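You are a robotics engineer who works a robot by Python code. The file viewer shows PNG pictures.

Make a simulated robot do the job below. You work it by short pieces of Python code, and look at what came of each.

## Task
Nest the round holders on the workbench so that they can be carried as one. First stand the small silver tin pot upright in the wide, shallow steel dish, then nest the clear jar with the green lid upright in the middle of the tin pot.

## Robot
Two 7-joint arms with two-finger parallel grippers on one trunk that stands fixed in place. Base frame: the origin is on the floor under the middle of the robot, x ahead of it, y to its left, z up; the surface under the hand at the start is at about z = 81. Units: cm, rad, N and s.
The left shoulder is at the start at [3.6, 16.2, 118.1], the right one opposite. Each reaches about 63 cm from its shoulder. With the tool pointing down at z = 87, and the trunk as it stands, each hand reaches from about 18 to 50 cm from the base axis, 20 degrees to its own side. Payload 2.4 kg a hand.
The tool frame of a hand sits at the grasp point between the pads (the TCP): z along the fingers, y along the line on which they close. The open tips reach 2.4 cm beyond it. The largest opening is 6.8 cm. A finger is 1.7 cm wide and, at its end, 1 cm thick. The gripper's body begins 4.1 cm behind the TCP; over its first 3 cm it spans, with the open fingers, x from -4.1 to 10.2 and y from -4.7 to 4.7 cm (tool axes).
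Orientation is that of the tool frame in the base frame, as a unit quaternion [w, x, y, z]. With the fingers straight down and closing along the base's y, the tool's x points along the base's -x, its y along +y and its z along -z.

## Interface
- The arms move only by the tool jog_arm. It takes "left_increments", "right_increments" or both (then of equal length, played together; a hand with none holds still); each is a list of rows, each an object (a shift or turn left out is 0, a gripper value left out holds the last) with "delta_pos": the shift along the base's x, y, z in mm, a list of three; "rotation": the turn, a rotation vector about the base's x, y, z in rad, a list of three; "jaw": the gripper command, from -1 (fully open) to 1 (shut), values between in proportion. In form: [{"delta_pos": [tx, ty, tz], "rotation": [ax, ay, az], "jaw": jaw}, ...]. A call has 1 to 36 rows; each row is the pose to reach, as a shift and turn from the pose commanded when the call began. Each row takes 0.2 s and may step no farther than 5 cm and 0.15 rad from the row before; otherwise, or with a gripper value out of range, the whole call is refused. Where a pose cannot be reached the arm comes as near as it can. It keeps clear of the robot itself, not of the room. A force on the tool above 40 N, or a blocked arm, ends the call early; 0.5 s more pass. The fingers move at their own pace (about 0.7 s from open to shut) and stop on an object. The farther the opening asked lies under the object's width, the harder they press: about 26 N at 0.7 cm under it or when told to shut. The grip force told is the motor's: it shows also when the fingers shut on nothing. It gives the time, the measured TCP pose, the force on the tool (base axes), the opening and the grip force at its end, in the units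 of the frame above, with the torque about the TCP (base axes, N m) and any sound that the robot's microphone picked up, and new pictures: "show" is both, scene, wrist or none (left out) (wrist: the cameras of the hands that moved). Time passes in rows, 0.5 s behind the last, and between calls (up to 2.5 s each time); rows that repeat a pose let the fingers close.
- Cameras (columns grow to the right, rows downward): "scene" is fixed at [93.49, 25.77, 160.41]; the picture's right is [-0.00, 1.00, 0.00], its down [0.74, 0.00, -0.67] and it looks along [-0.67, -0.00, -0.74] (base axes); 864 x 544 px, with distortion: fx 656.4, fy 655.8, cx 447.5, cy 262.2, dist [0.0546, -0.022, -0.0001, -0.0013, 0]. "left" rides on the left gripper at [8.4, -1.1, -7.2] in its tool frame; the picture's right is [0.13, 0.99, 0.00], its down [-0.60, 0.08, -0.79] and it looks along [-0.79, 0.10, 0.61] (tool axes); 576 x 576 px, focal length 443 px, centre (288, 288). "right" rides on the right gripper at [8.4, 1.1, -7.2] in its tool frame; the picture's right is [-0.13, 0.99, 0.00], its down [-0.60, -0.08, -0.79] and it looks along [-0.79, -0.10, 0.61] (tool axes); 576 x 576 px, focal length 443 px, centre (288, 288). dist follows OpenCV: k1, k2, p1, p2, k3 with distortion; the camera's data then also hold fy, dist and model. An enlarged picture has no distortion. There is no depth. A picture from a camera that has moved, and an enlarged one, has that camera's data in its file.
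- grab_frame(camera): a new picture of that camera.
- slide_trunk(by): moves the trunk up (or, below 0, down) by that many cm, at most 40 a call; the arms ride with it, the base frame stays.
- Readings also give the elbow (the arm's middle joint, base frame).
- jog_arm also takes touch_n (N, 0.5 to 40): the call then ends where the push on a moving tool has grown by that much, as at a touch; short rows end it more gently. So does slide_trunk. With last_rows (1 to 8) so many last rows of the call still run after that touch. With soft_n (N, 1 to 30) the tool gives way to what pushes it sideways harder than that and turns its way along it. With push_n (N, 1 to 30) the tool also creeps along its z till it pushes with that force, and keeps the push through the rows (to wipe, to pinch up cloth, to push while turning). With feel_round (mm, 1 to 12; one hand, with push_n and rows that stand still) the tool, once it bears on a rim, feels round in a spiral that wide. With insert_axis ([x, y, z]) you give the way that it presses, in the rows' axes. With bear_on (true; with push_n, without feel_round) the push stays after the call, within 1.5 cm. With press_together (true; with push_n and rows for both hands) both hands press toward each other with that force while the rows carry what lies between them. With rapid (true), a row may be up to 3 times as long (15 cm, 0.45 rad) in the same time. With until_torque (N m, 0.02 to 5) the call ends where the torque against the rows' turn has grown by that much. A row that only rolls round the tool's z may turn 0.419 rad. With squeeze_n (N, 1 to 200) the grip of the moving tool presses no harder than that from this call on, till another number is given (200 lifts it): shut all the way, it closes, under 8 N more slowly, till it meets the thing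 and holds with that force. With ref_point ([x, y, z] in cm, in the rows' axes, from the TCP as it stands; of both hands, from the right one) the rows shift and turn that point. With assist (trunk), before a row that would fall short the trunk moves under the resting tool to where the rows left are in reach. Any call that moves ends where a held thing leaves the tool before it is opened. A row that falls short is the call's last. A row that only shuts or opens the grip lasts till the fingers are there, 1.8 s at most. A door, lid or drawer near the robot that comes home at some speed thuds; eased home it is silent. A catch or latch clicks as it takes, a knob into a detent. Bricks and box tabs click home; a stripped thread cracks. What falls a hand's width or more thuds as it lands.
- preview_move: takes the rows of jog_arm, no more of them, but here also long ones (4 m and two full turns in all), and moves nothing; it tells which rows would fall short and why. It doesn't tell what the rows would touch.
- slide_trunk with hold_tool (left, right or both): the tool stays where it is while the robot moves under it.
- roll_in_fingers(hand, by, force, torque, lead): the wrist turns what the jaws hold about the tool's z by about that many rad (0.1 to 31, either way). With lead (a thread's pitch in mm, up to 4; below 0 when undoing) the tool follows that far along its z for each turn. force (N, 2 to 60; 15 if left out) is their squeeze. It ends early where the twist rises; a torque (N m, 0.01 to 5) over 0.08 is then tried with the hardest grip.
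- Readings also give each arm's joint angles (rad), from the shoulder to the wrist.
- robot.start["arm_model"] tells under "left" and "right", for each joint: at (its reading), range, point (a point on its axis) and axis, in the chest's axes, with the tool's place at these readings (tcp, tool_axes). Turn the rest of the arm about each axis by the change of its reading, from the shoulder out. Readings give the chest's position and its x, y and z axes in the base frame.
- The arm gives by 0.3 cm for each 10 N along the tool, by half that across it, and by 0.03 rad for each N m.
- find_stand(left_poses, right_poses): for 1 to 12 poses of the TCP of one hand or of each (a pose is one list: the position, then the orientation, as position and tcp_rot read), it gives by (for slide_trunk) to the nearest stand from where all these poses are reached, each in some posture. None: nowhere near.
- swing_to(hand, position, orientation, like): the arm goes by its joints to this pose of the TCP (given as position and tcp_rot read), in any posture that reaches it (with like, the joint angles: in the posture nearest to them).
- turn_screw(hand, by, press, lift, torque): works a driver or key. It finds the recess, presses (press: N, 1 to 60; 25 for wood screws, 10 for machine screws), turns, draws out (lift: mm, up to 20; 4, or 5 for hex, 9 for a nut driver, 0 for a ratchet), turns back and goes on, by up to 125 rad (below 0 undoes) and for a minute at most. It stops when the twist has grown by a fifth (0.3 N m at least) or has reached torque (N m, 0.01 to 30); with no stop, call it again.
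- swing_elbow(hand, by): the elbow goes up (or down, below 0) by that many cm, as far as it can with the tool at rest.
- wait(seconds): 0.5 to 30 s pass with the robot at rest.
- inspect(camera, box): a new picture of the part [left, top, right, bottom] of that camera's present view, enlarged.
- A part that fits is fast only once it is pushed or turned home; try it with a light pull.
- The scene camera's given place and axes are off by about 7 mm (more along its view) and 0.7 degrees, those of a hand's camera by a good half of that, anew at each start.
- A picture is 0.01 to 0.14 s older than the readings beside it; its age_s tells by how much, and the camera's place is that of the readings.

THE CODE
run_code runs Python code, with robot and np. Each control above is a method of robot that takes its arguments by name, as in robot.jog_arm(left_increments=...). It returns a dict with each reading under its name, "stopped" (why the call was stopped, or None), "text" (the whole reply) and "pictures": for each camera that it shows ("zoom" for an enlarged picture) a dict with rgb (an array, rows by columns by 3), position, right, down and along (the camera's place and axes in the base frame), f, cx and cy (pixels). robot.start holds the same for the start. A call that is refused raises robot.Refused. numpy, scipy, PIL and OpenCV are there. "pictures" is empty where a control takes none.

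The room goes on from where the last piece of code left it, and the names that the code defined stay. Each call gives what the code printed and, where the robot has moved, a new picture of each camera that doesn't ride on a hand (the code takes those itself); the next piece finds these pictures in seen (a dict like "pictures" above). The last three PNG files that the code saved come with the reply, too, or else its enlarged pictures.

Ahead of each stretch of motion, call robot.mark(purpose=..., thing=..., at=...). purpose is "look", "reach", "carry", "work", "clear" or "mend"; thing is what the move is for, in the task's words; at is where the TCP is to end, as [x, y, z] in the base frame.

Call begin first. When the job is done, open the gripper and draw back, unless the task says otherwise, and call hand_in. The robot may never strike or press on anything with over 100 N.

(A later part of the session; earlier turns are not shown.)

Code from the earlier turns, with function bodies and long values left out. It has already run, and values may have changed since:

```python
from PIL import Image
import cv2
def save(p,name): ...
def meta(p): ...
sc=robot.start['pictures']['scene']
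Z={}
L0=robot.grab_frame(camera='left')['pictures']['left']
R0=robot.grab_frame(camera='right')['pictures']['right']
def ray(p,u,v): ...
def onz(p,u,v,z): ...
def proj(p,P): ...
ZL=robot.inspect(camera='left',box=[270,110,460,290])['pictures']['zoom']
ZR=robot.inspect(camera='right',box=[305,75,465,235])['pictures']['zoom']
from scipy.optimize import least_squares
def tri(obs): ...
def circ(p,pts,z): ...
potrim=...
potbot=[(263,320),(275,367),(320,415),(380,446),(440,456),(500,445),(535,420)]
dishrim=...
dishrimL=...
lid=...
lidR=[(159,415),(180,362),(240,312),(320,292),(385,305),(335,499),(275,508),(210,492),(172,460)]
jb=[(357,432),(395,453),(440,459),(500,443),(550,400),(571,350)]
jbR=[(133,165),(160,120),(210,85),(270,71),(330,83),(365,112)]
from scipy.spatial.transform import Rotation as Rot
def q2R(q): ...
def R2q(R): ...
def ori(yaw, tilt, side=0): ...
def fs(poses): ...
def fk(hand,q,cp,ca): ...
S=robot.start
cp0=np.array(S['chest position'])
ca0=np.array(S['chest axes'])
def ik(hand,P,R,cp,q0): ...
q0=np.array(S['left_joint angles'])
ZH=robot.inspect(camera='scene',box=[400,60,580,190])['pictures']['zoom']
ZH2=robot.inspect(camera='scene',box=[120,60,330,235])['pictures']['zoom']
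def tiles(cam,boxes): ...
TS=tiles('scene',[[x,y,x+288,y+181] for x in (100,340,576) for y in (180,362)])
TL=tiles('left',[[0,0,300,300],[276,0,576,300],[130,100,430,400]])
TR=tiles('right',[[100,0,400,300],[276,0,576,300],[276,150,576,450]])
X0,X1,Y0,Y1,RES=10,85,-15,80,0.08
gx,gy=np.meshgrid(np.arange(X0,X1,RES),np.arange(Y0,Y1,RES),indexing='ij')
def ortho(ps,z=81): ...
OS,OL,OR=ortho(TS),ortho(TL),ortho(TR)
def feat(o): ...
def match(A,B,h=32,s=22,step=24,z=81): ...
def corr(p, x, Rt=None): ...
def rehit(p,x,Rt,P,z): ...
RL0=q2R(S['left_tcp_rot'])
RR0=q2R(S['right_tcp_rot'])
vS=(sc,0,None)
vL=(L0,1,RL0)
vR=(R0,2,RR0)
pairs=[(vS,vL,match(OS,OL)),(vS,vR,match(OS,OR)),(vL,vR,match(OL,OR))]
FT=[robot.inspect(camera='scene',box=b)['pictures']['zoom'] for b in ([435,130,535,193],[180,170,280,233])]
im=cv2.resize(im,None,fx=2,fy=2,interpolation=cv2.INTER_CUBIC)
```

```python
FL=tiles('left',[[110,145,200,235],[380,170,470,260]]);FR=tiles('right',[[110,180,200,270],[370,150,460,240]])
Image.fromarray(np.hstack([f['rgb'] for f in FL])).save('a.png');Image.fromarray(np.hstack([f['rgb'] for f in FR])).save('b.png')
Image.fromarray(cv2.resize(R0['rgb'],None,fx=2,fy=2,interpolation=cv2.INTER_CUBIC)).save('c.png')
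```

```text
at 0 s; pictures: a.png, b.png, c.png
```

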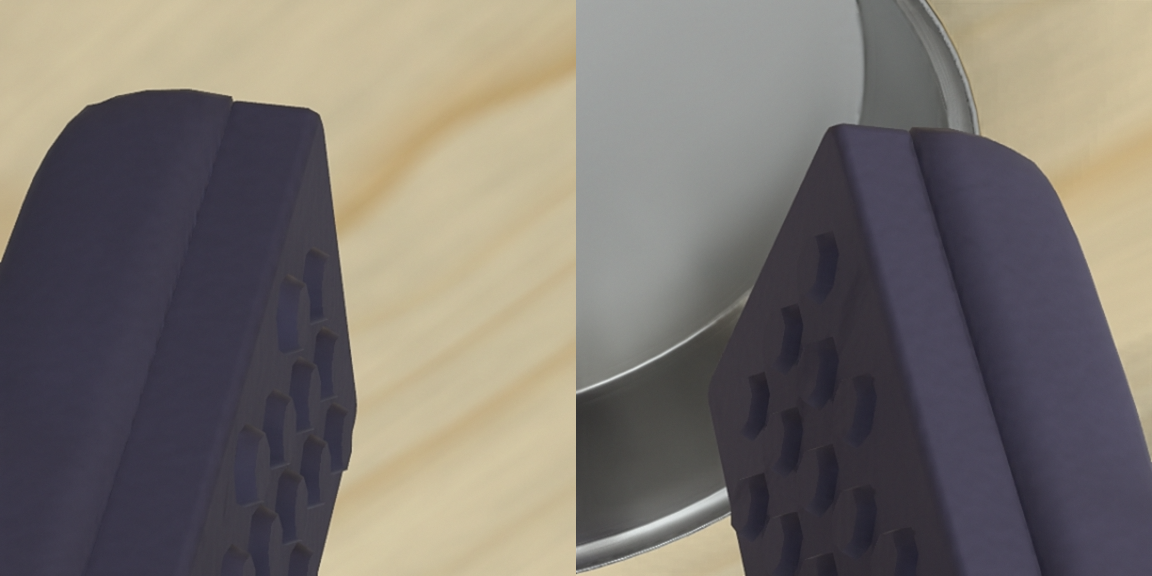

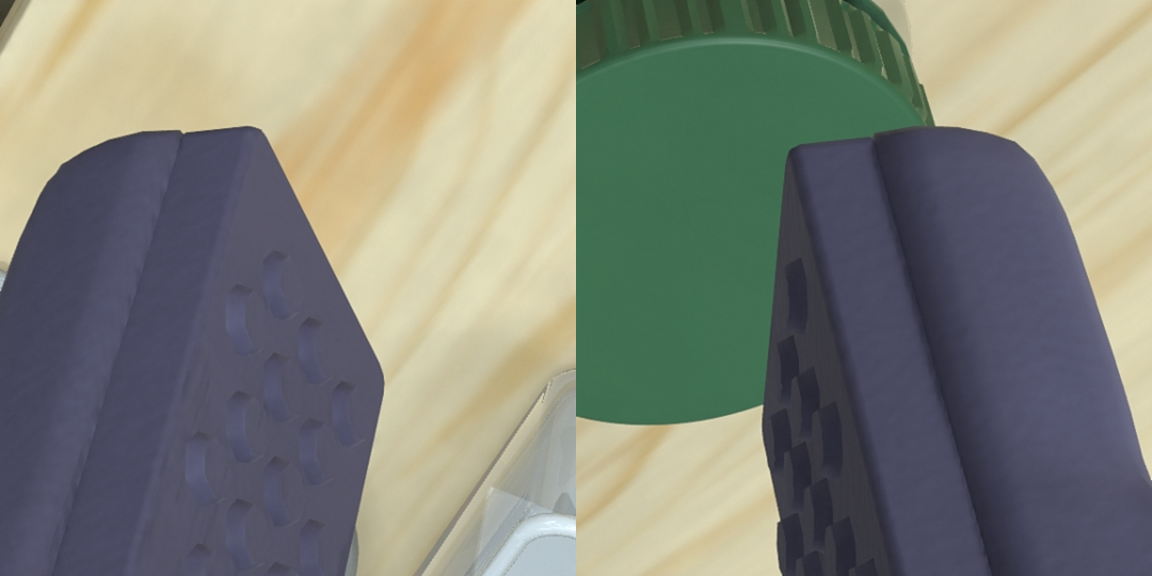

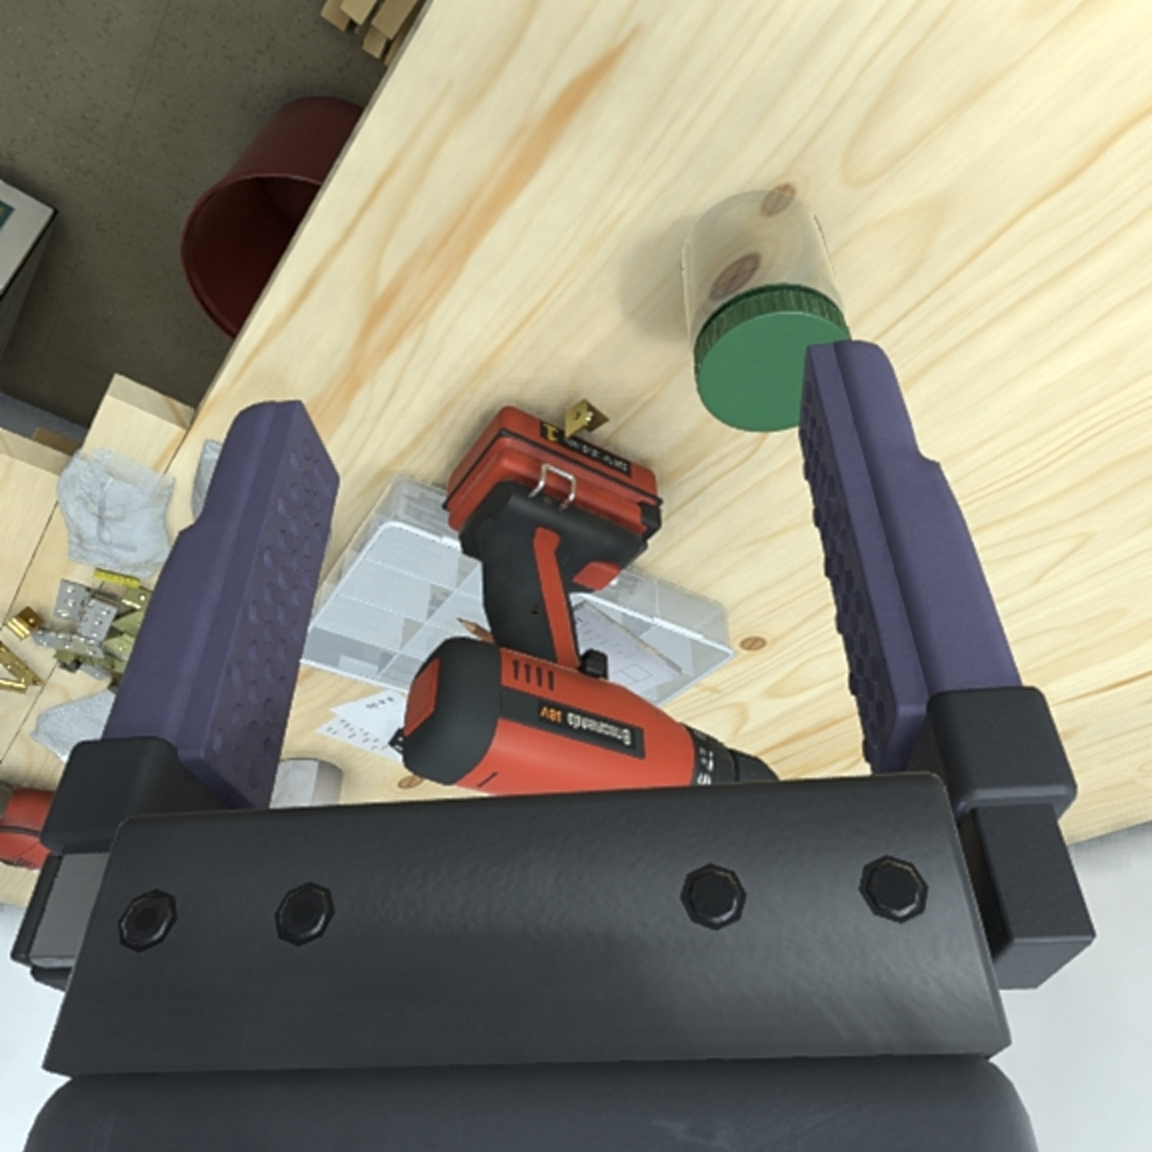

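```python
PL0=np.array(S['left_position']);PR0=np.array(S['right_position'])
# tip obs: picture, cam index, cam tool rot, hand pos, hand rot, sx, sy, u, v, half opening
tips=[(FT[0],0,None,PL0,RL0,-1,-1,193,417),(FT[0],0,None,PL0,RL0,-1,1,671,419),
(FT[1],0,None,PR0,RR0,-1,-1,205,445),(FT[1],0,None,PR0,RR0,1,-1,234,362),(FT[1],0,None,PR0,RR0,-1,1,718,447),
(FL[0],1,RL0,PL0,RL0,1,-1,321,109),(FL[0],1,RL0,PL0,RL0,-1,-1,358,408),(FL[1],1,RL0,PL0,RL0,1,1,831-576,123),(FL[1],1,RL0,PL0,RL0,-1,1,706-576,392),
(FR[0],2,RR0,PR0,RR0,1,-1,261,125),(FR[0],2,RR0,PR0,RR0,-1,-1,386,376),(FR[1],2,RR0,PR0,RR0,1,1,788-576,146),(FR[1],2,RR0,PR0,RR0,-1,1,761-576,428)]
scr=[(L0,1,RL0,PL0,np.array([[204,870],[395,878],[827,896],[993,904]])/2),(R0,2,RR0,PR0,np.array([[148,920],[305,913],[713,896],[894,889]])/2)]
extra=[]
def resid(x):
    C=x[:18].reshape(3,6);zt,w,g,tz,xs,y1,y2,zs=x[18:26];r=[]
    r+=list(C[0]/[.6,.6,.6,.5,.5,.5])+list(C[1]/[.25,.25,.25,.3,.3,.3])+list(C[2]/[.25,.25,.25,.3,.3,.3])
    r+=[(zt-81)/.7,(w-.85)/.05,(g-3.45)/.06,(tz-2.4)/.04,(xs-1.3)/1,(zs+5)/1]
    for p,ci,Rt,P,R,sx,sy,u,v in tips:
        X=P+R.apply([sx*w,sy*g,tz]);q=corr(p,C[ci],Rt)
        r+=list((proj(q,X)[0]-[u,v])/p['f']*np.linalg.norm(X-p['position'])/(.05 if ci==0 else .015))
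    for p,ci,R,P,uv in scr:
        X=P+R.apply([[xs,-y1,zs],[xs,-y2,zs],[xs,y2,zs],[xs,y1,zs]])
        r+=list(((proj(corr(p,C[ci],R),X)-uv)/.7).ravel())
    for a,b,M in pairs:
        if len(M): r+=list(((rehit(a[0],C[a[1]],a[2],M[:,0],zt)-rehit(b[0],C[b[1]],b[2],M[:,1],zt))/.08).ravel())
    for e in extra: r+=list(e(x))
    return np.array(r)
x0=np.r_[np.zeros(18),81,.85,3.45,2.4,1.3,2.9,1.5,-5]
sol=least_squares(resid,x0,loss='soft_l1');XC=sol.x;CC=XC[:18].reshape(3,6);ZT=XC[18]
np.set_printoptions(suppress=True,precision=2,linewidth=160)
print(CC,XC[18:],np.sqrt(np.mean(sol.fun**2)),np.abs(sol.fun).max());print(np.sqrt(np.diag(np.linalg.inv(sol.jac.T@sol.jac))))
print(sol.fun[24:24+26+16])
cs=lambda p:corr(p,CC[0])
def report():
    print('dish centre',tri([(cs(Z['dish']),421,297),(corr(ZL,CC[1],RL0),272,262)]))
    print('potbot',circ(cs(Z['pot']),potbot,ZT))
    for h in [5,5.3,5.6]: print('potrim',h,circ(cs(Z['pot']),potrim,ZT+h))
    for h in [3.5,4,4.5]: print('dishrim',h,circ(cs(Z['dish']),dishrim,ZT+h),circ(corr(ZL,CC[1],RL0),dishrimL,ZT+h))
    for h in [8,8.3,8.6]: print('lid',h,circ(cs(Z['jar']),lid,ZT+h),circ(corr(ZR,CC[2],RR0),lidR,ZT+h))
    for h in [0,.3]: print('jarbot',h,circ(cs(Z['jar']),jb,ZT+h),circ(corr(ZR,CC[2],RR0),jbR,ZT+h))
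report()
print('drill',tri([(cs(sc),123,453),(corr(R0,CC[2],RR0),248,386)]))
```

```text
[[ 0.22  0.01  0.46  0.13  0.31 -0.06]
 [-0.21 -0.22  0.01  0.02 -0.09  0.13]
 [ 0.25  0.39  0.06  0.06 -0.45  0.05]] [81.04  0.8   3.46  2.4   1.9   2.86  1.57 -4.97] 0.4180405092145583 1.663291235037434
[0.24 0.22 0.23 0.11 0.22 0.11 0.04 0.02 0.06 0.06 0.11 0.07 0.05 0.02 0.06 0.07 0.11 0.08 0.1  0.01 0.02 0.04 0.05 0.03 0.02 0.05]
[ 0.32 -0.19  0.12 -0.23 -0.19  0.04 -0.06  0.29  0.07  0.02 -0.01  0.25 -0.34  0.35 -0.41  0.04 -0.05 -0.6  -0.35 -0.63 -0.05 -0.05 -0.16 -0.03  0.01  0.5
  0.   -0.11  0.19  0.02  0.1   0.36  0.17 -0.28  0.05 -0.16  0.21  0.17  0.3   0.19 -0.1  -0.17]
dish centre (array([49.43, 40.21, 82.28]), [0.0, 0.0])
potbot (array([30.87, 60.5 ,  4.02]), np.float64(0.03))
potrim 5 (array([30.61, 60.63,  4.11]), np.float64(0.05))
potrim 5.3 (array([30.86, 60.49,  4.09]), np.float64(0.05))
potrim 5.6 (array([31.11, 60.35,  4.08]), np.float64(0.05))
dishrim 3.5 (array([49.1 , 40.36,  7.5 ]), np.float64(0.03)) (array([50.03, 40.44,  7.58]), np.float64(0.08))
dishrim 4 (array([49.39, 40.27,  7.46]), np.float64(0.03)) (array([49.59, 40.27,  7.46]), np.float64(0.08))
dishrim 4.5 (array([49.68, 40.17,  7.41]), np.float64(0.03)) (array([49.15, 40.1 ,  7.34]), np.float64(0.08))
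lid 8 (array([52.81,  7.1 ,  3.07]), np.float64(0.05)) (array([53.65,  7.39,  3.08]), np.float64(0.04))
lid 8.3 (array([52.98,  7.18,  3.06]), np.float64(0.05)) (array([53.39,  7.34,  3.04]), np.float64(0.04))
lid 8.6 (array([53.15,  7.26,  3.04]), np.float64(0.05)) (array([53.13,  7.28,  3.01]), np.float64(0.04))
jarbot 0 (array([52.91,  7.17,  3.2 ]), np.float64(0.01)) (array([53.39,  7.31,  3.2 ]), np.float64(0.02))
jarbot 0.3 (array([53.07,  7.24,  3.19]), np.float64(0.01)) (array([53.19,  7.27,  3.18]), np.float64(0.02))
drill (array([ 63.74,  -5.49, 100.83]), [0.03, 0.03])
at 0 s; pictures: none, as the robot has not moved
```

```python
for h in [0.2,.5,.8,1.2]: print('potfloor',h,circ(cs(Z['pot']),[(322,244),(350,237),(380,235),(420,240),(450,250),(485,268),(510,289),(538,326)],ZT+h))
POT=np.array([30.95,60.45]);DISH=np.array([49.45,40.23]);JAR=np.array([53.13,7.27])
def rim_pose(c,zrim,yaw,tilt,side,depth=2.0,r=3.85):
    R=ori(yaw,tilt);y=np.radians(yaw);t=np.radians(tilt)
    f=np.array([np.cos(y),np.sin(y),0]);l=np.array([-np.sin(y),np.cos(y),0])
    mid=(-(depth*np.tan(t)+.85/np.cos(t))+.85*np.cos(t))/2
    tip=np.r_[c,zrim-depth]+side*r*l-mid*f
    return tip-R.apply([0,0,2.4]),R
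def row(P,R,P0,R0_,jaw=None):
    d={'delta_pos':[float(v) for v in (np.array(P)-P0)*10],'rotation':[float(v) for v in (R*R0_.inv()).as_rotvec()]}
    if jaw is not None:d['jaw']=float(jaw)
    return d
up=lambda h:np.array([0,0,h])
def plan(t,side,y1,y2,y3,y4):
    a,Ra=rim_pose(POT,86.4,y1,t,side);b,Rb=rim_pose(DISH,87.6,y2,t,side)
    Rc=ori(y3,t);c=np.r_[JAR,89]-Rc.apply([0,0,1]);Re=ori(y4,t);e=np.r_[DISH,90.7]-Re.apply([0,0,1])
    return [(a+up(7),Ra),(a,Ra),(a+up(7),Ra),(b+up(6),Rb),(b,Rb),(b+up(7),Rb),(c+up(6),Rc),(c,Rc),(c+up(9),Rc),(e+up(7.5),Re),(e,Re),(e+up(8),Re)]
for dz in [-10,-13,-16]:
  for t in [35,40]:
    W=plan(t,-1,45,20,-35,15)
    r=robot.preview_move(left_increments=[row(P-up(dz),R,PL0,RL0) for P,R in W]);print(dz,t,r['text'])
```

```text
potfloor 0.2 (array([31.01, 60.39,  3.87]), np.float64(0.02))
potfloor 0.5 (array([31.24, 60.26,  3.86]), np.float64(0.02))
potfloor 0.8 (array([31.48, 60.13,  3.85]), np.float64(0.02))
potfloor 1.2 (array([31.8 , 59.96,  3.83]), np.float64(0.02))
-10 35 every row is in reach
-10 40 every row is in reach
-13 35 every row is in reach
-13 40 every row is in reach
-16 35 every row is in reach
-16 40 every row is in reach
at 0 s; pictures: scene
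```

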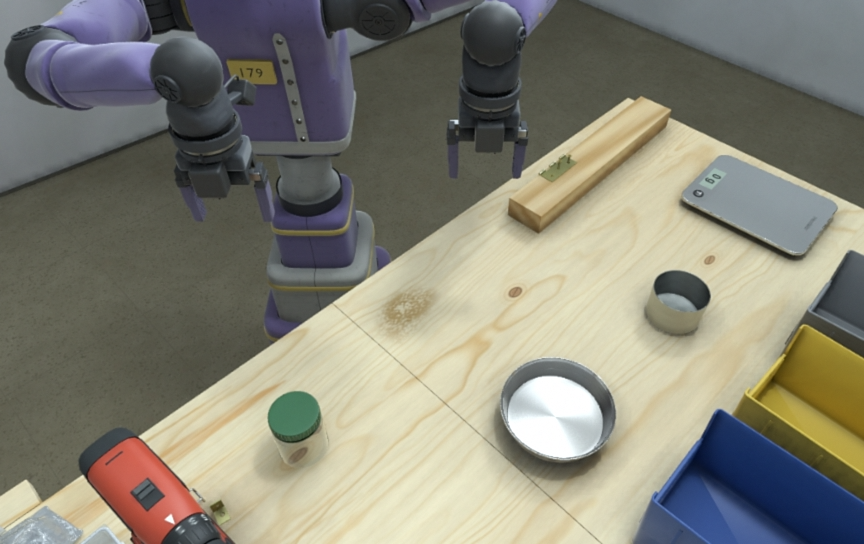

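```python
from scipy.spatial.transform import Slerp
def sim(W,dz,q,P,R):
    for (P1,R1) in W:
        n=int(np.linalg.norm(P1-P)/2.5)+1;sl=Slerp([0,1],Rot.concatenate([R,R1]));em=0
        for k in range(1,n+1):
            q,e=ik('left',P+(P1-P)*k/n,sl(k/n),cp0+up(dz),q);em=max(e,em)
        print(P1,q,round(em,2),'elbow',fk('left',q,cp0+up(dz),ca0)[2][3]);P,R=P1,R1
sim(plan(37,-1,45,20,-35,15),-14,q0,PL0+up(-14),RL0)
for y3 in [-20,-5,10]:
    W=plan(37,-1,45,20,y3,15)
    r=robot.preview_move(left_increments=[row(P-up(-14),R,PL0,RL0) for P,R in W]);print(y3,r['text'])
print(r.keys())
W=plan(37,-1,45,20,-35,15)
for qs in ([1.2,.9,-1,1,-1,1,-1.5],[1.3,1.1,-1.3,1,1.9,-1.2,.5],[.8,1.1,-.8,1,1.9,-1.2,.5]):
    q,e=ik('left',W[0][0],W[0][1],cp0+up(-14),np.array(qs));print(q,e,fk('left',q,cp0+up(-14),ca0)[2][3])
```

```text
[33.32 57.38 93.32] [ 0.36  1.41  0.06  1.21  1.04 -1.25  0.41] 0.0 elbow [  7.26  39.98 101.35]
[33.32 57.38 86.32] [ 0.17  1.29  0.13  1.19  0.96 -1.08  0.43] 0.0 elbow [ 6.93 39.41 98.07]
[33.32 57.38 93.32] [ 0.37  1.4   0.07  1.21  1.03 -1.25  0.41] 0.0 elbow [  7.32  39.95 101.2 ]
[50.3  36.44 93.52] [ 1.14  0.77 -0.46  1.21  0.66 -1.47  0.36] 0.0 elbow [20.65 32.15 97.65]
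[50.3  36.44 87.52] [ 0.98  0.77 -0.46  1.2   0.64 -1.31  0.39] 0.0 elbow [19.45 32.08 95.01]
[50.3  36.44 94.52] [ 1.17  0.77 -0.46  1.2   0.66 -1.49  0.35] 0.0 elbow [20.88 32.09 98.15]
[52.64  7.62 95.8 ] [ 1.31  0.28 -0.64  1.18  0.91 -1.49 -0.07] 0.0 elbow [26.56 21.49 98.67]
[52.64  7.62 89.8 ] [ 1.17  0.3  -0.67  1.21  0.87 -1.36 -0.09] 0.0 elbow [25.42 21.89 95.37]
[52.64  7.62 98.8 ] [ 1.4   0.26 -0.63  1.13  0.93 -1.55 -0.07] 0.0 elbow [ 27.03  21.08 100.61]
[48.87 40.07 99.  ] [ 1.32  0.83 -0.44  1.08  0.76 -1.54  0.12] 0.0 elbow [ 20.47  33.33 101.05]
[48.87 40.07 91.5 ] [ 1.05  0.86 -0.4   1.16  0.78 -1.36  0.17] 0.0 elbow [18.64 33.87 97.15]
[48.87 40.07 99.5 ] [ 1.34  0.83 -0.44  1.07  0.76 -1.55  0.11] 0.0 elbow [ 20.6   33.25 101.36]
-20 every row is in reach
-5 every row is in reach
10 left hand would fall short: row 7, 8, 9 (row 7: the arm would meet the other arm; short by 0.3 cm and 0.0 rad; another posture of the arm reaches the last pose; with assist the robot looks for a place from which the rows are in reach)
dict_keys(['stopped', 'text', 'left hand would fall short', 'pictures'])
[ 1.2   1.56 -1.02  1.21 -1.9   1.1  -2.66] 0.0017150743413590953 [  6.55  40.24 104.31]
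[ 1.39  1.56 -1.21  1.21  1.24 -1.09  0.49] 0.001614303740609887 [  6.55  40.24 104.36]
[ 0.9   1.55 -0.71  1.21  1.23 -1.1   0.48] 0.0012996993524080813 [  6.57  40.24 104.2 ]
at 0 s; pictures: scene
```

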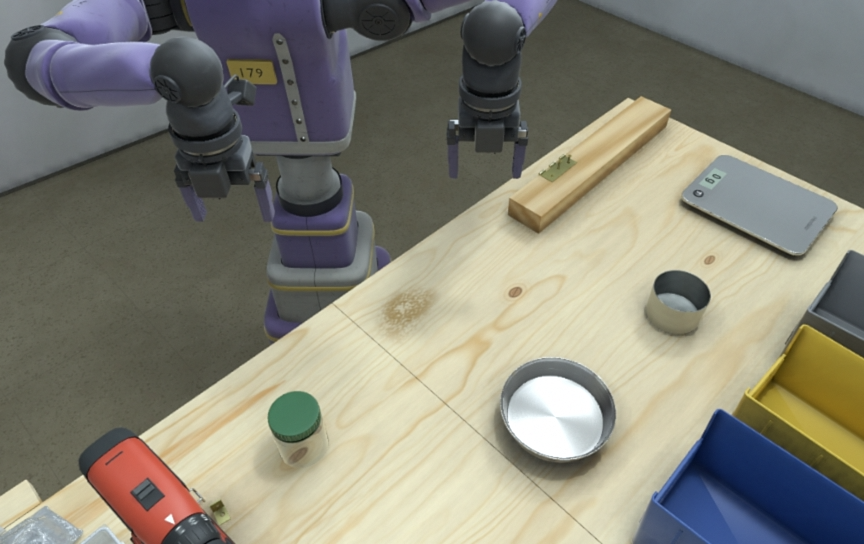

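```python
from scipy.special import comb
TILT=37
def bez(pts,s):
    pts=np.array(pts,float);n=len(pts)-1
    u=np.linspace(0,1,400);B=np.stack([comb(n,i)*u**i*(1-u)**(n-i) for i in range(n+1)],1)@pts
    L=np.r_[0,np.cumsum(np.linalg.norm(np.diff(B,axis=0),axis=1))]
    if L[-1]<1e-6: return pts[0]
    return np.array([np.interp(s*L[-1],L,B[:,k]) for k in range(3)])
ease=lambda u:(lambda v:v*v*(3-2*v))(np.clip(u,0,1))
jaw_of=lambda w:1-2*w/6.8
def curve(pts,Ra,Rb,n,j0=None,j1=None,rs=(0,1),js=(0,1)):
    sl=Slerp([0,1],Rot.concatenate([Ra,Rb]));out=[]
    for k in range(1,n+1):
        u=k/n
        j=None if j0 is None else j0+(j1-j0)*np.clip((u-js[0])/(js[1]-js[0]),0,1)
        out.append((bez(pts,ease(u)),sl(float(ease((u-rs[0])/(rs[1]-rs[0])))),j))
    return out
def show(r):
    print({k:r[k] for k in r if k.startswith('left') or k in('stopped','clock','chest position','right_position') or 'sound' in k})
def go(path,**kw):
    global CP,CR,last
    rows=[row(P,R,CP,CR,j) for P,R,j in path]
    last=robot.jog_arm(left_increments=rows,**kw)
    if last['stopped']: CP,CR=np.array(last['left_position']),q2R(last['left_tcp_rot'])
    else: CP,CR=np.array(path[-1][0]),path[-1][1]
    show(last);print('cmd',CP,'err',np.array(last['left_position'])-CP,np.degrees((q2R(last['left_tcp_rot'])*CR.inv()).as_rotvec()))
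    return last
def pv(path): return robot.preview_move(left_increments=[row(P,R,CP,CR,j) for P,R,j in path])['text']
A,RA=rim_pose(POT,86.4,45,TILT,-1)
pre=A+up(4.5)
robot.mark(purpose='reach',thing='small silver tin pot',at=[float(v) for v in A])
last=robot.slide_trunk(by=-12);print(last['text'])
CP,CR=np.array(last['left_position']),q2R(last['left_tcp_rot'])
path=curve([CP,pre+[-.5,-4,6],pre],CR,RA,14,-1,jaw_of(2.6),rs=(0,.95),js=(.2,.7))
t=pv(path);print(t)
if t.startswith('every row') and not last['stopped']:
    go(path,show='wrist');L1=last['pictures']['left'];S1=last;save(L1,'L1.png')
```

```text
clock: 2.1
left_position: [29.51, 30.74, 97.88]
left_tcp_rot: [0.0, 0.0, 1.0, -0.001]
left_wrist_force: [0.3, 0.1, 0.2]
left_torque: [-0.02, -0.02, 0.03]
left_opening: 6.79
left_gripper_force: 0.2
left_joint angles: [0.068, 1.915, 0.202, 2.014, 1.936, -1.538, 0.485]
left_elbow: [8.32, 38.51, 114.29]
right_position: [37.59, 1.15, 98.14]
right_tcp_rot: [0.0, 0.0, 1.0, -0.001]
right_wrist_force: [0.5, 0.1, -0.4]
right_torque: [0.02, -0.02, -0.01]
right_opening: 6.81
right_gripper_force: 0.1
right_joint angles: [1.785, 0.213, -1.314, 1.492, -1.511, 1.85, -1.843]
right_elbow: [28.83, -18.88, 108.76]
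trunk travel left (down, up): [-27.5, 57.5]
chest position: [3.75, 0.15, 106.13]
chest axes: [[0.9909, -0.0003, -0.1346], [0.0, 1.0, -0.002], [0.1346, 0.002, 0.9909]]
every row is in reach
{'stopped': None, 'clock': 5.8, 'left_position': [33.2, 57.13, 90.7], 'left_tcp_rot': [0.293, -0.364, 0.876, 0.123], 'left_wrist_force': [0.1, 0.0, 0.1], 'left_torque': [-0.01, 0.04, -0.06], 'left_opening': 2.63, 'left_gripper_force': 0.1, 'left_joint angles': [0.62, 1.719, -0.747, 1.34, 1.379, -0.792, 0.641], 'left_elbow': [6.09, 40.0, 108.27], 'right_position': [37.61, 1.03, 97.98], "left joints allow a turn about the tool's z of": [3.665, -2.269], 'chest position': [3.74, 0.25, 106.2]}
cmd [33.32 57.38 90.82] err [-0.12 -0.25 -0.12] [0.12 0.06 0.17]
at 6 s; pictures: scene, L1.png
```

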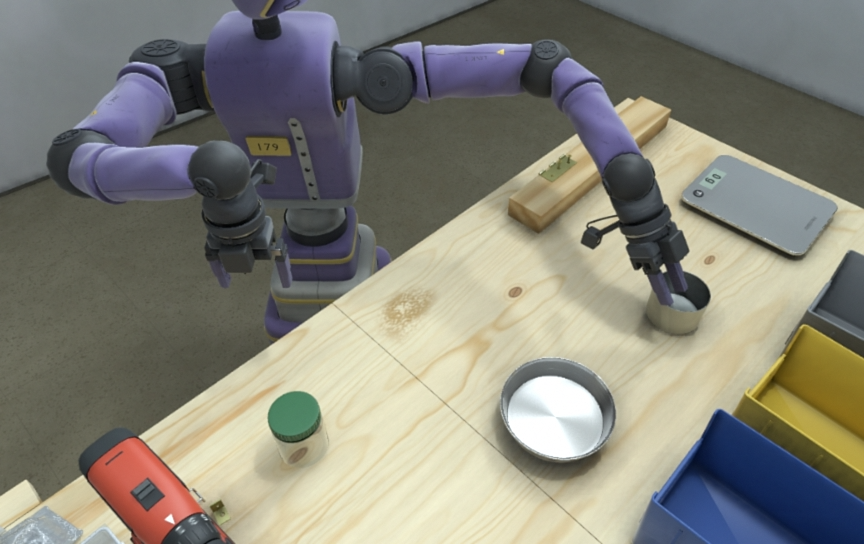

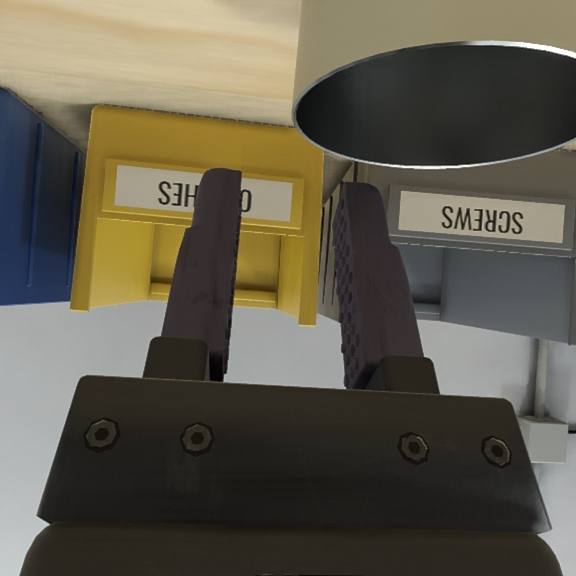

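```python
g=robot.grab_frame(camera='left');print(g['text']);L1=g['pictures']['left'];print(meta(L1),meta(S1['pictures']['left']))
RL1=q2R(S1['left_tcp_rot']);L1c=corr(L1,CC[1],RL1)
rim1=[(293,117),(302,92),(335,70),(400,50),(480,41),(540,44),(570,51),(305,138),(350,160),(420,169),(490,165),(550,151)]
for z in [86.1,86.3,86.5,86.7]: print(z,circ(L1c,rim1,z),circ(cs(Z['pot']),potrim,z))
def ring(c,z,r,n=90):
    a=np.linspace(0,2*np.pi,n);return np.stack([c[0]+r*np.cos(a),c[1]+r*np.sin(a),np.full(n,z)],1)
def overlay(p,curves,name,k=2):
    im=cv2.resize(p['rgb'],None,fx=k,fy=k,interpolation=cv2.INTER_CUBIC)
    for c in curves: cv2.polylines(im,[(proj(p,c)*k).round().astype(np.int32)],False,(255,0,0),1)
    Image.fromarray(im).save(name)
def fingers(P,R,w): return [P+R.apply([[.8,s*(w/2+.06),-3],[.8,s*(w/2+.06),2.4],[-.8,s*(w/2+.06),2.4],[-.8,s*(w/2+.06),-3]]) for s in(-1,1)]
P1=np.array(S1['left_position'])
overlay(L1c,[ring(POT,86.4,4.08)]+fingers(P1,RL1,2.63),'a.png')
z1=robot.inspect(camera='scene',box=[610,245,745,345])['pictures']['zoom']
overlay(cs(z1),[ring(POT,86.4,4.08)]+fingers(P1,RL1,2.63),'b.png',1)
W=plan(TILT,-1,45,20,-30,10)[1:];print(pv([(P,R,None) for P,R in W]))
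```

```text
taken
{'position': array([26.14, 48.66, 91.29]), 'right': array([-0.78,  0.63, -0.07]), 'down': array([-0.05,  0.06,  1.  ]), 'along': array([ 0.63,  0.78, -0.01]), 'f': 443.0, 'cx': 288.0, 'cy': 288.0, 'age_s': 0.029} {'position': array([26.14, 48.66, 91.29]), 'right': array([-0.78,  0.63, -0.07]), 'down': array([-0.05,  0.06,  1.  ]), 'along': array([ 0.63,  0.78, -0.01]), 'f': 443.0, 'cx': 288.0, 'cy': 288.0, 'age_s': 0.029}
86.1 (array([31.5 , 61.48,  4.43]), np.float64(0.07)) (array([30.66, 60.61,  4.11]), np.float64(0.05))
86.3 (array([31.31, 61.  ,  4.26]), np.float64(0.07)) (array([30.83, 60.51,  4.1 ]), np.float64(0.05))
86.5 (array([31.11, 60.51,  4.1 ]), np.float64(0.06)) (array([31.  , 60.42,  4.08]), np.float64(0.05))
86.7 (array([30.92, 60.03,  3.93]), np.float64(0.06)) (array([31.17, 60.33,  4.07]), np.float64(0.05))
every row is in reach
at 6 s; pictures: scene, a.png, b.png
```

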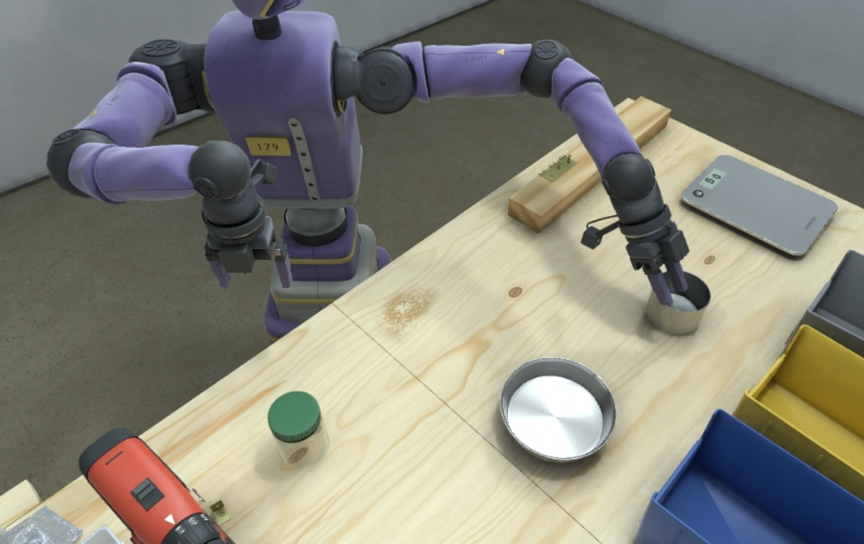

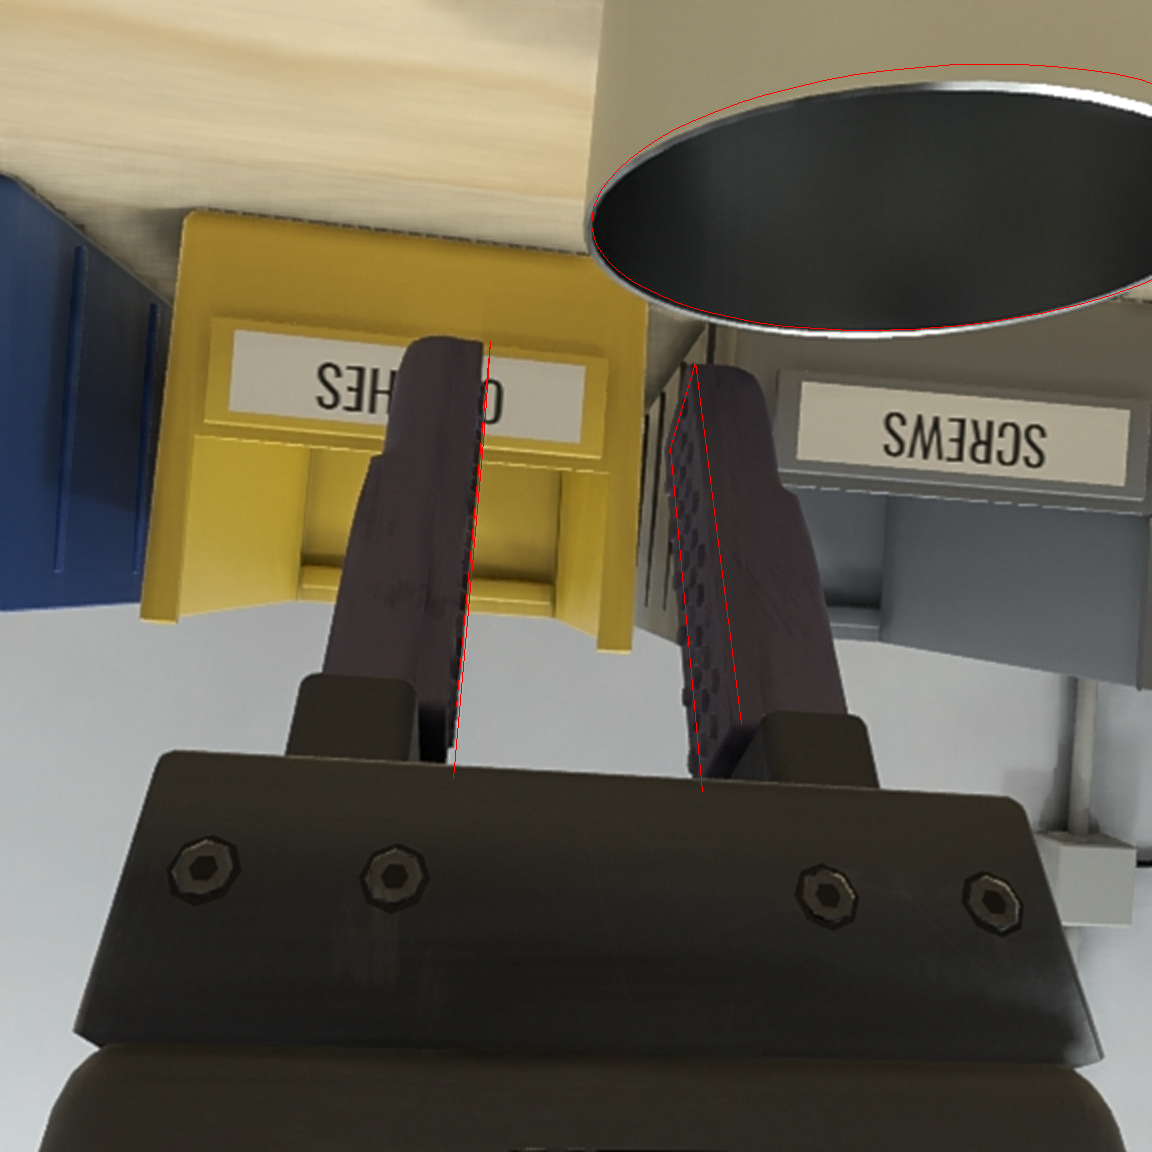

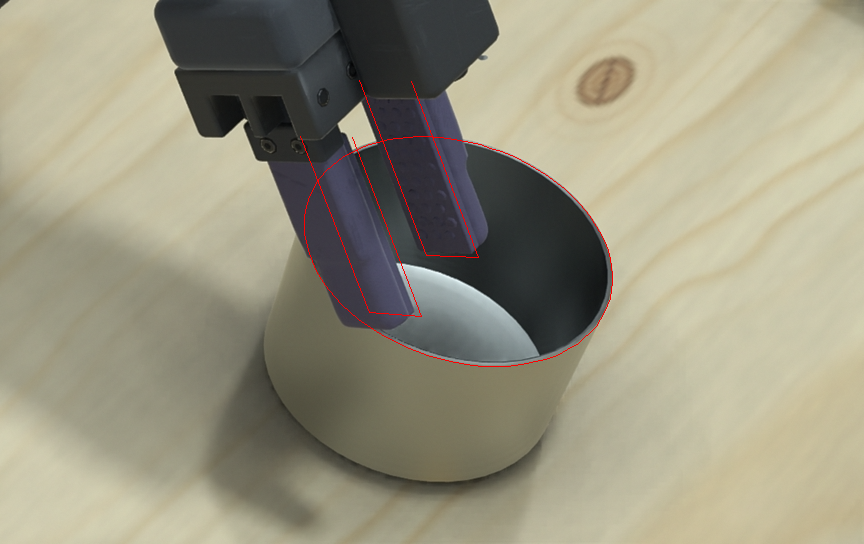

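```python
POT=np.array([31.06,60.46]);CP=P1.copy()
A,RA=rim_pose(POT,86.53,45,TILT,-1,depth=2.1,r=3.87)
robot.mark(purpose='reach',thing='small silver tin pot',at=[float(v) for v in A])
go(curve([CP,A],CR,RA,5)+[(A,RA,1)],show='wrist');S2=last;L2=robot.grab_frame(camera='left')['pictures']['left'];save(L2,'a.png')
z2=robot.inspect(camera='scene',box=[610,245,745,345])['pictures']['zoom']
P2=np.array(S2['left_position']);RL2=q2R(S2['left_tcp_rot'])
overlay(cs(z2),[ring([31.02,60.41],86.53,4.08)]+fingers(P2,RL2,S2['left_opening']),'b.png',1)
```

```text
{'stopped': None, 'clock': 7.9, 'left_position': [33.58, 57.52, 86.41], 'left_tcp_rot': [0.293, -0.364, 0.875, 0.123], 'left_wrist_force': [0.3, -0.4, 0.0], 'left_torque': [0.02, -0.02, -0.03], 'left_opening': 0.59, 'left_gripper_force': 25.9, 'left_joint angles': [0.574, 1.623, -0.782, 1.262, 1.325, -0.7, 0.658], 'left_elbow': [7.13, 40.0, 106.14], 'right_position': [37.62, 1.03, 97.97], "left joints allow a turn about the tool's z of": [3.665, -2.269], 'chest position': [3.75, 0.24, 106.2]}
cmd [33.47 57.4  86.35] err [0.11 0.12 0.06] [0.13 0.03 0.21]
at 8 s; pictures: scene, a.png, b.png
```

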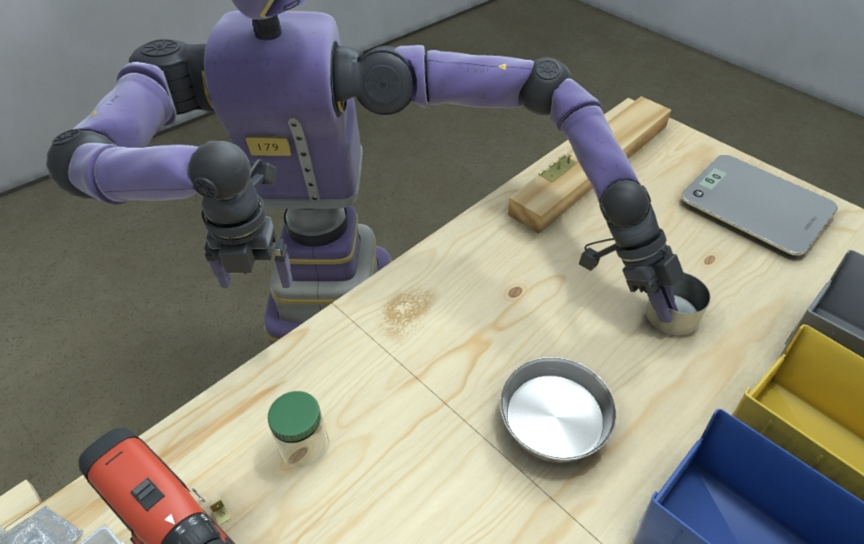

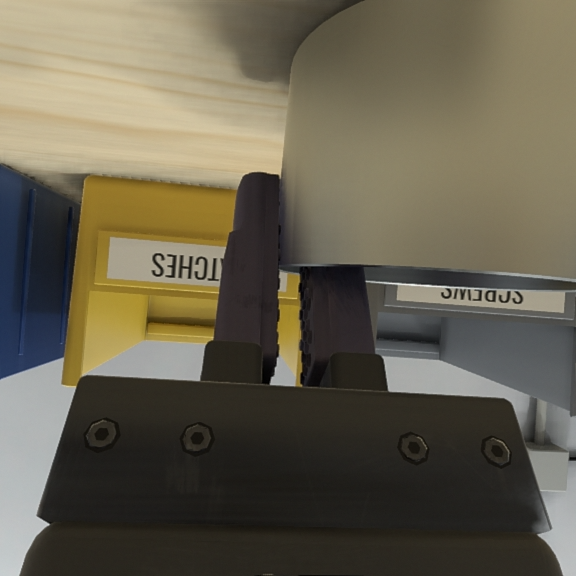

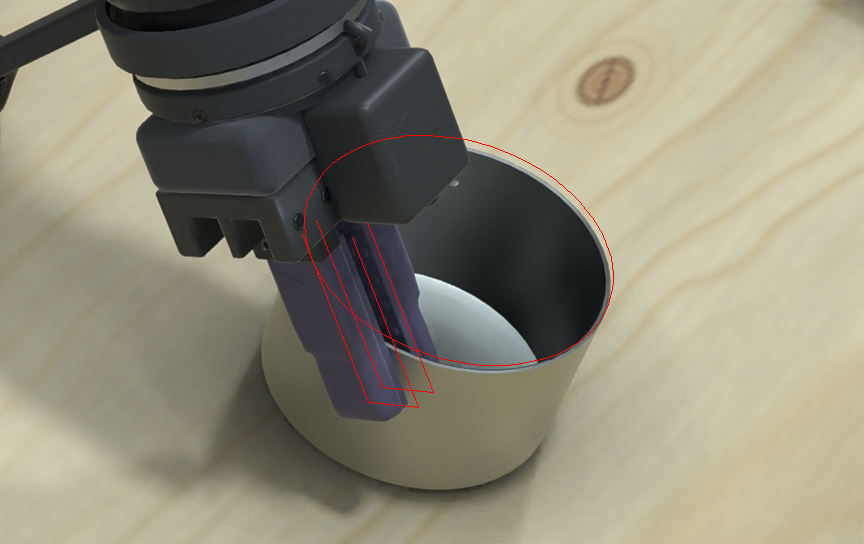

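```python
c2=circ(cs(z2),[(470,148),(530,175),(585,223),(610,285),(590,340),(540,368),(490,373),(430,362),(388,345)],86.53);print(c2)
off=RL2.inv().apply(np.r_[c2[0][:2]+[.03,.08],ZT]-P2);print(off)
RB=ori(20,TILT);B=np.r_[DISH,82.28]-RB.apply(off);print(B)
CP=(CP+P2)/2
hov=B+up(1.0)
path=curve([CP,CP+up(7),CP+up(9),hov+up(8),hov+up(6),hov],CR,RB,18,rs=(.15,.85))
for P,R,j in path: print(P+R.apply(off),end=' ')
t=pv(path);print(t)
if t.startswith('every row'):
    robot.mark(purpose='carry',thing='small silver tin pot',at=[float(v) for v in B])
    go(path);S3=last;L3=robot.grab_frame(camera='left')['pictures']['left'];save(L3,'a.png')
    z3=robot.inspect(camera='scene',box=[485,340,630,480])['pictures']['zoom']
    P3=np.array(S3['left_position']);RL3=q2R(S3['left_tcp_rot']);pb=P3+RL3.apply(off);print(pb)
    overlay(cs(z3),[ring(pb,pb[2]+5.49,4.08),ring(DISH,85.13,7.45)],'b.png',1)
```

```text
(array([31.32, 60.3 ,  4.04]), np.float64(0.08))
[2.88 3.59 4.57]
[50.25 36.7  87.66]
[31.31 60.31 81.31] [31.32 60.31 82.2 ] [31.4  60.21 83.6 ] [31.81 59.76 85.31] [32.84 58.63 86.86] [34.35 56.97 87.95] [36.11 55.04 88.69] [38.02 52.94 89.17] [40.01 50.77 89.45] [42.01 48.57 89.55] [43.96 46.42 89.46] [45.79 44.38 89.15] [47.42 42.55 88.53] [48.68 41.11 87.42] [49.31 40.4  85.87] [49.44 40.24 84.48] [49.45 40.23 83.59] [49.45 40.23 83.28] every row is in reach
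{'stopped': None, 'clock': 11.8, 'left_position': [50.27, 36.55, 88.71], 'left_tcp_rot': [0.311, -0.167, 0.934, 0.055], 'left_wrist_force': [-0.7, 1.3, -0.1], 'left_torque': [-0.03, 0.0, 0.02], 'left_opening': 0.59, 'left_gripper_force': 26.0, 'left_joint angles': [1.016, 0.923, -0.606, 1.354, 0.766, -1.267, 0.532], 'left_elbow': [18.67, 34.34, 97.75], 'right_position': [37.63, 1.04, 97.97], "left joints allow a turn about the tool's z of": [3.665, -4.014], 'chest position': [3.82, 0.25, 106.16]}
cmd [50.25 36.7  88.66] err [ 0.02 -0.15  0.05] [-0.12  0.15  0.25]
[49.44 40.06 83.33]
at 12 s; pictures: scene, a.png, b.png
```

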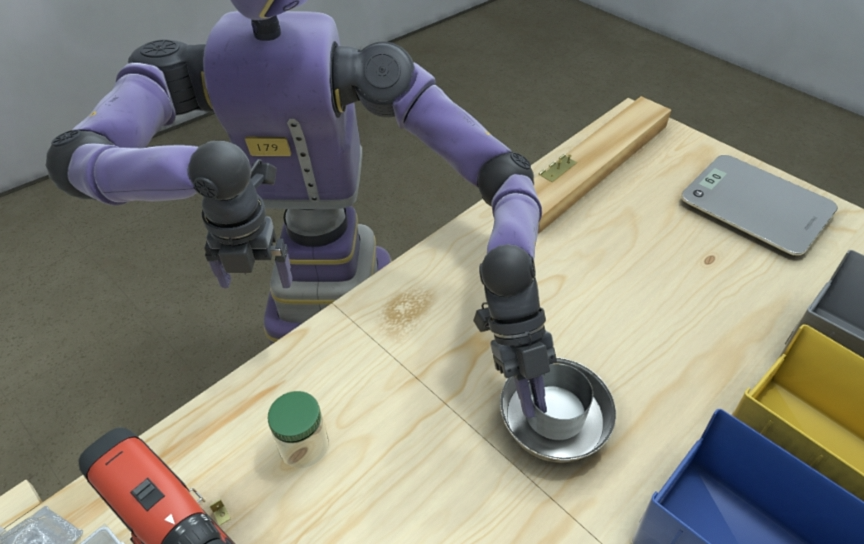

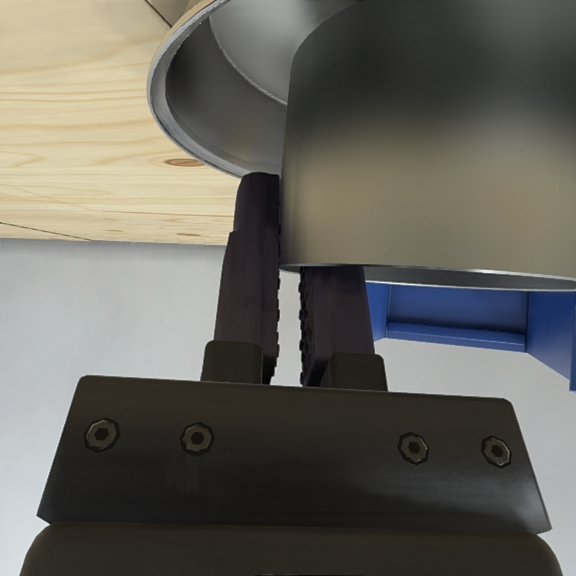

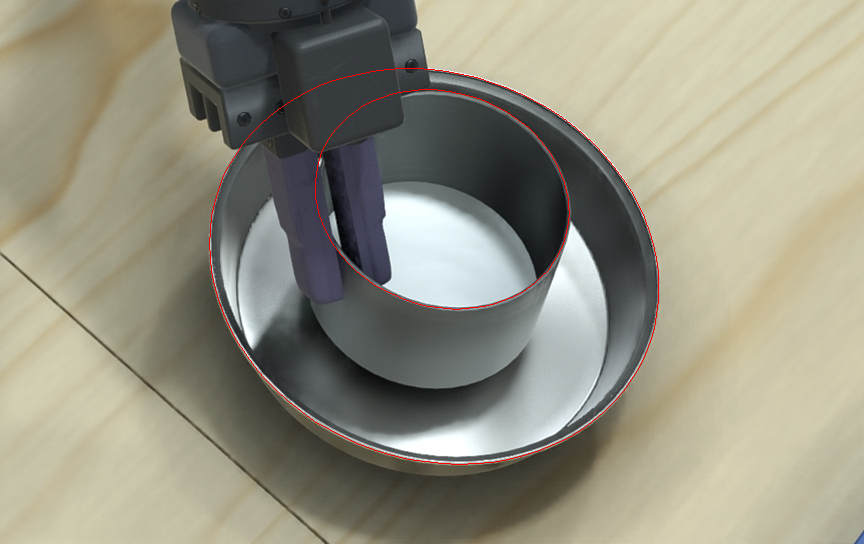

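```python
robot.mark(purpose='carry',thing='small silver tin pot',at=[float(v) for v in B])
path=[(CP+[0,.15*min(1,k/3),-.18*k],RB,None) for k in range(1,13)]
go(path,touch_n=3);print(last['text'][:200])
S4=last;P4=np.array(S4['left_position']);RL4=q2R(S4['left_tcp_rot']);pb=P4+RL4.apply(off);print(pb)
save(robot.grab_frame(camera='left')['pictures']['left'],'a.png')
z4=robot.inspect(camera='scene',box=[485,340,630,480])['pictures']['zoom']
overlay(cs(z4),[ring(pb,pb[2]+5.49,4.08),ring(DISH,85.13,7.45)],'b.png',1)
```

```text
{'stopped': "stopped in row 8 (left hand): the force on the tool changed by as much as was asked; the commanded pose now lies on the row's line, as far along as the tool got", 'clock': 13.8, 'left_position': [50.22, 36.86, 87.79], 'left_tcp_rot': [0.311, -0.167, 0.934, 0.056], 'left_wrist_force': [0.2, 0.3, 1.1], 'left_torque': [0.02, 0.0, -0.06], 'left_opening': 0.59, 'left_gripper_force': 26.1, 'left_joint angles': [0.991, 0.923, -0.604, 1.349, 0.761, -1.239, 0.532], 'left_elbow': [18.15, 34.25, 97.33], 'right_position': [37.64, 1.06, 97.96], "left joints allow a turn about the tool's z of": [3.665, -4.014], 'chest position': [3.8, 0.24, 106.16]}
cmd [50.22 36.86 87.79] err [0. 0. 0.] [0. 0. 0.]
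clock: 13.8
left_position: [50.22, 36.86, 87.79]
left_tcp_rot: [0.311, -0.167, 0.934, 0.056]
left_wrist_force: [0.2, 0.3, 1.1]
left_torque: [0.02, 0.0, -0.06]
left_opening: 0.59
left_gripper_force: 26
[49.38 40.38 82.41]
at 14 s; pictures: scene, a.png, b.png
```

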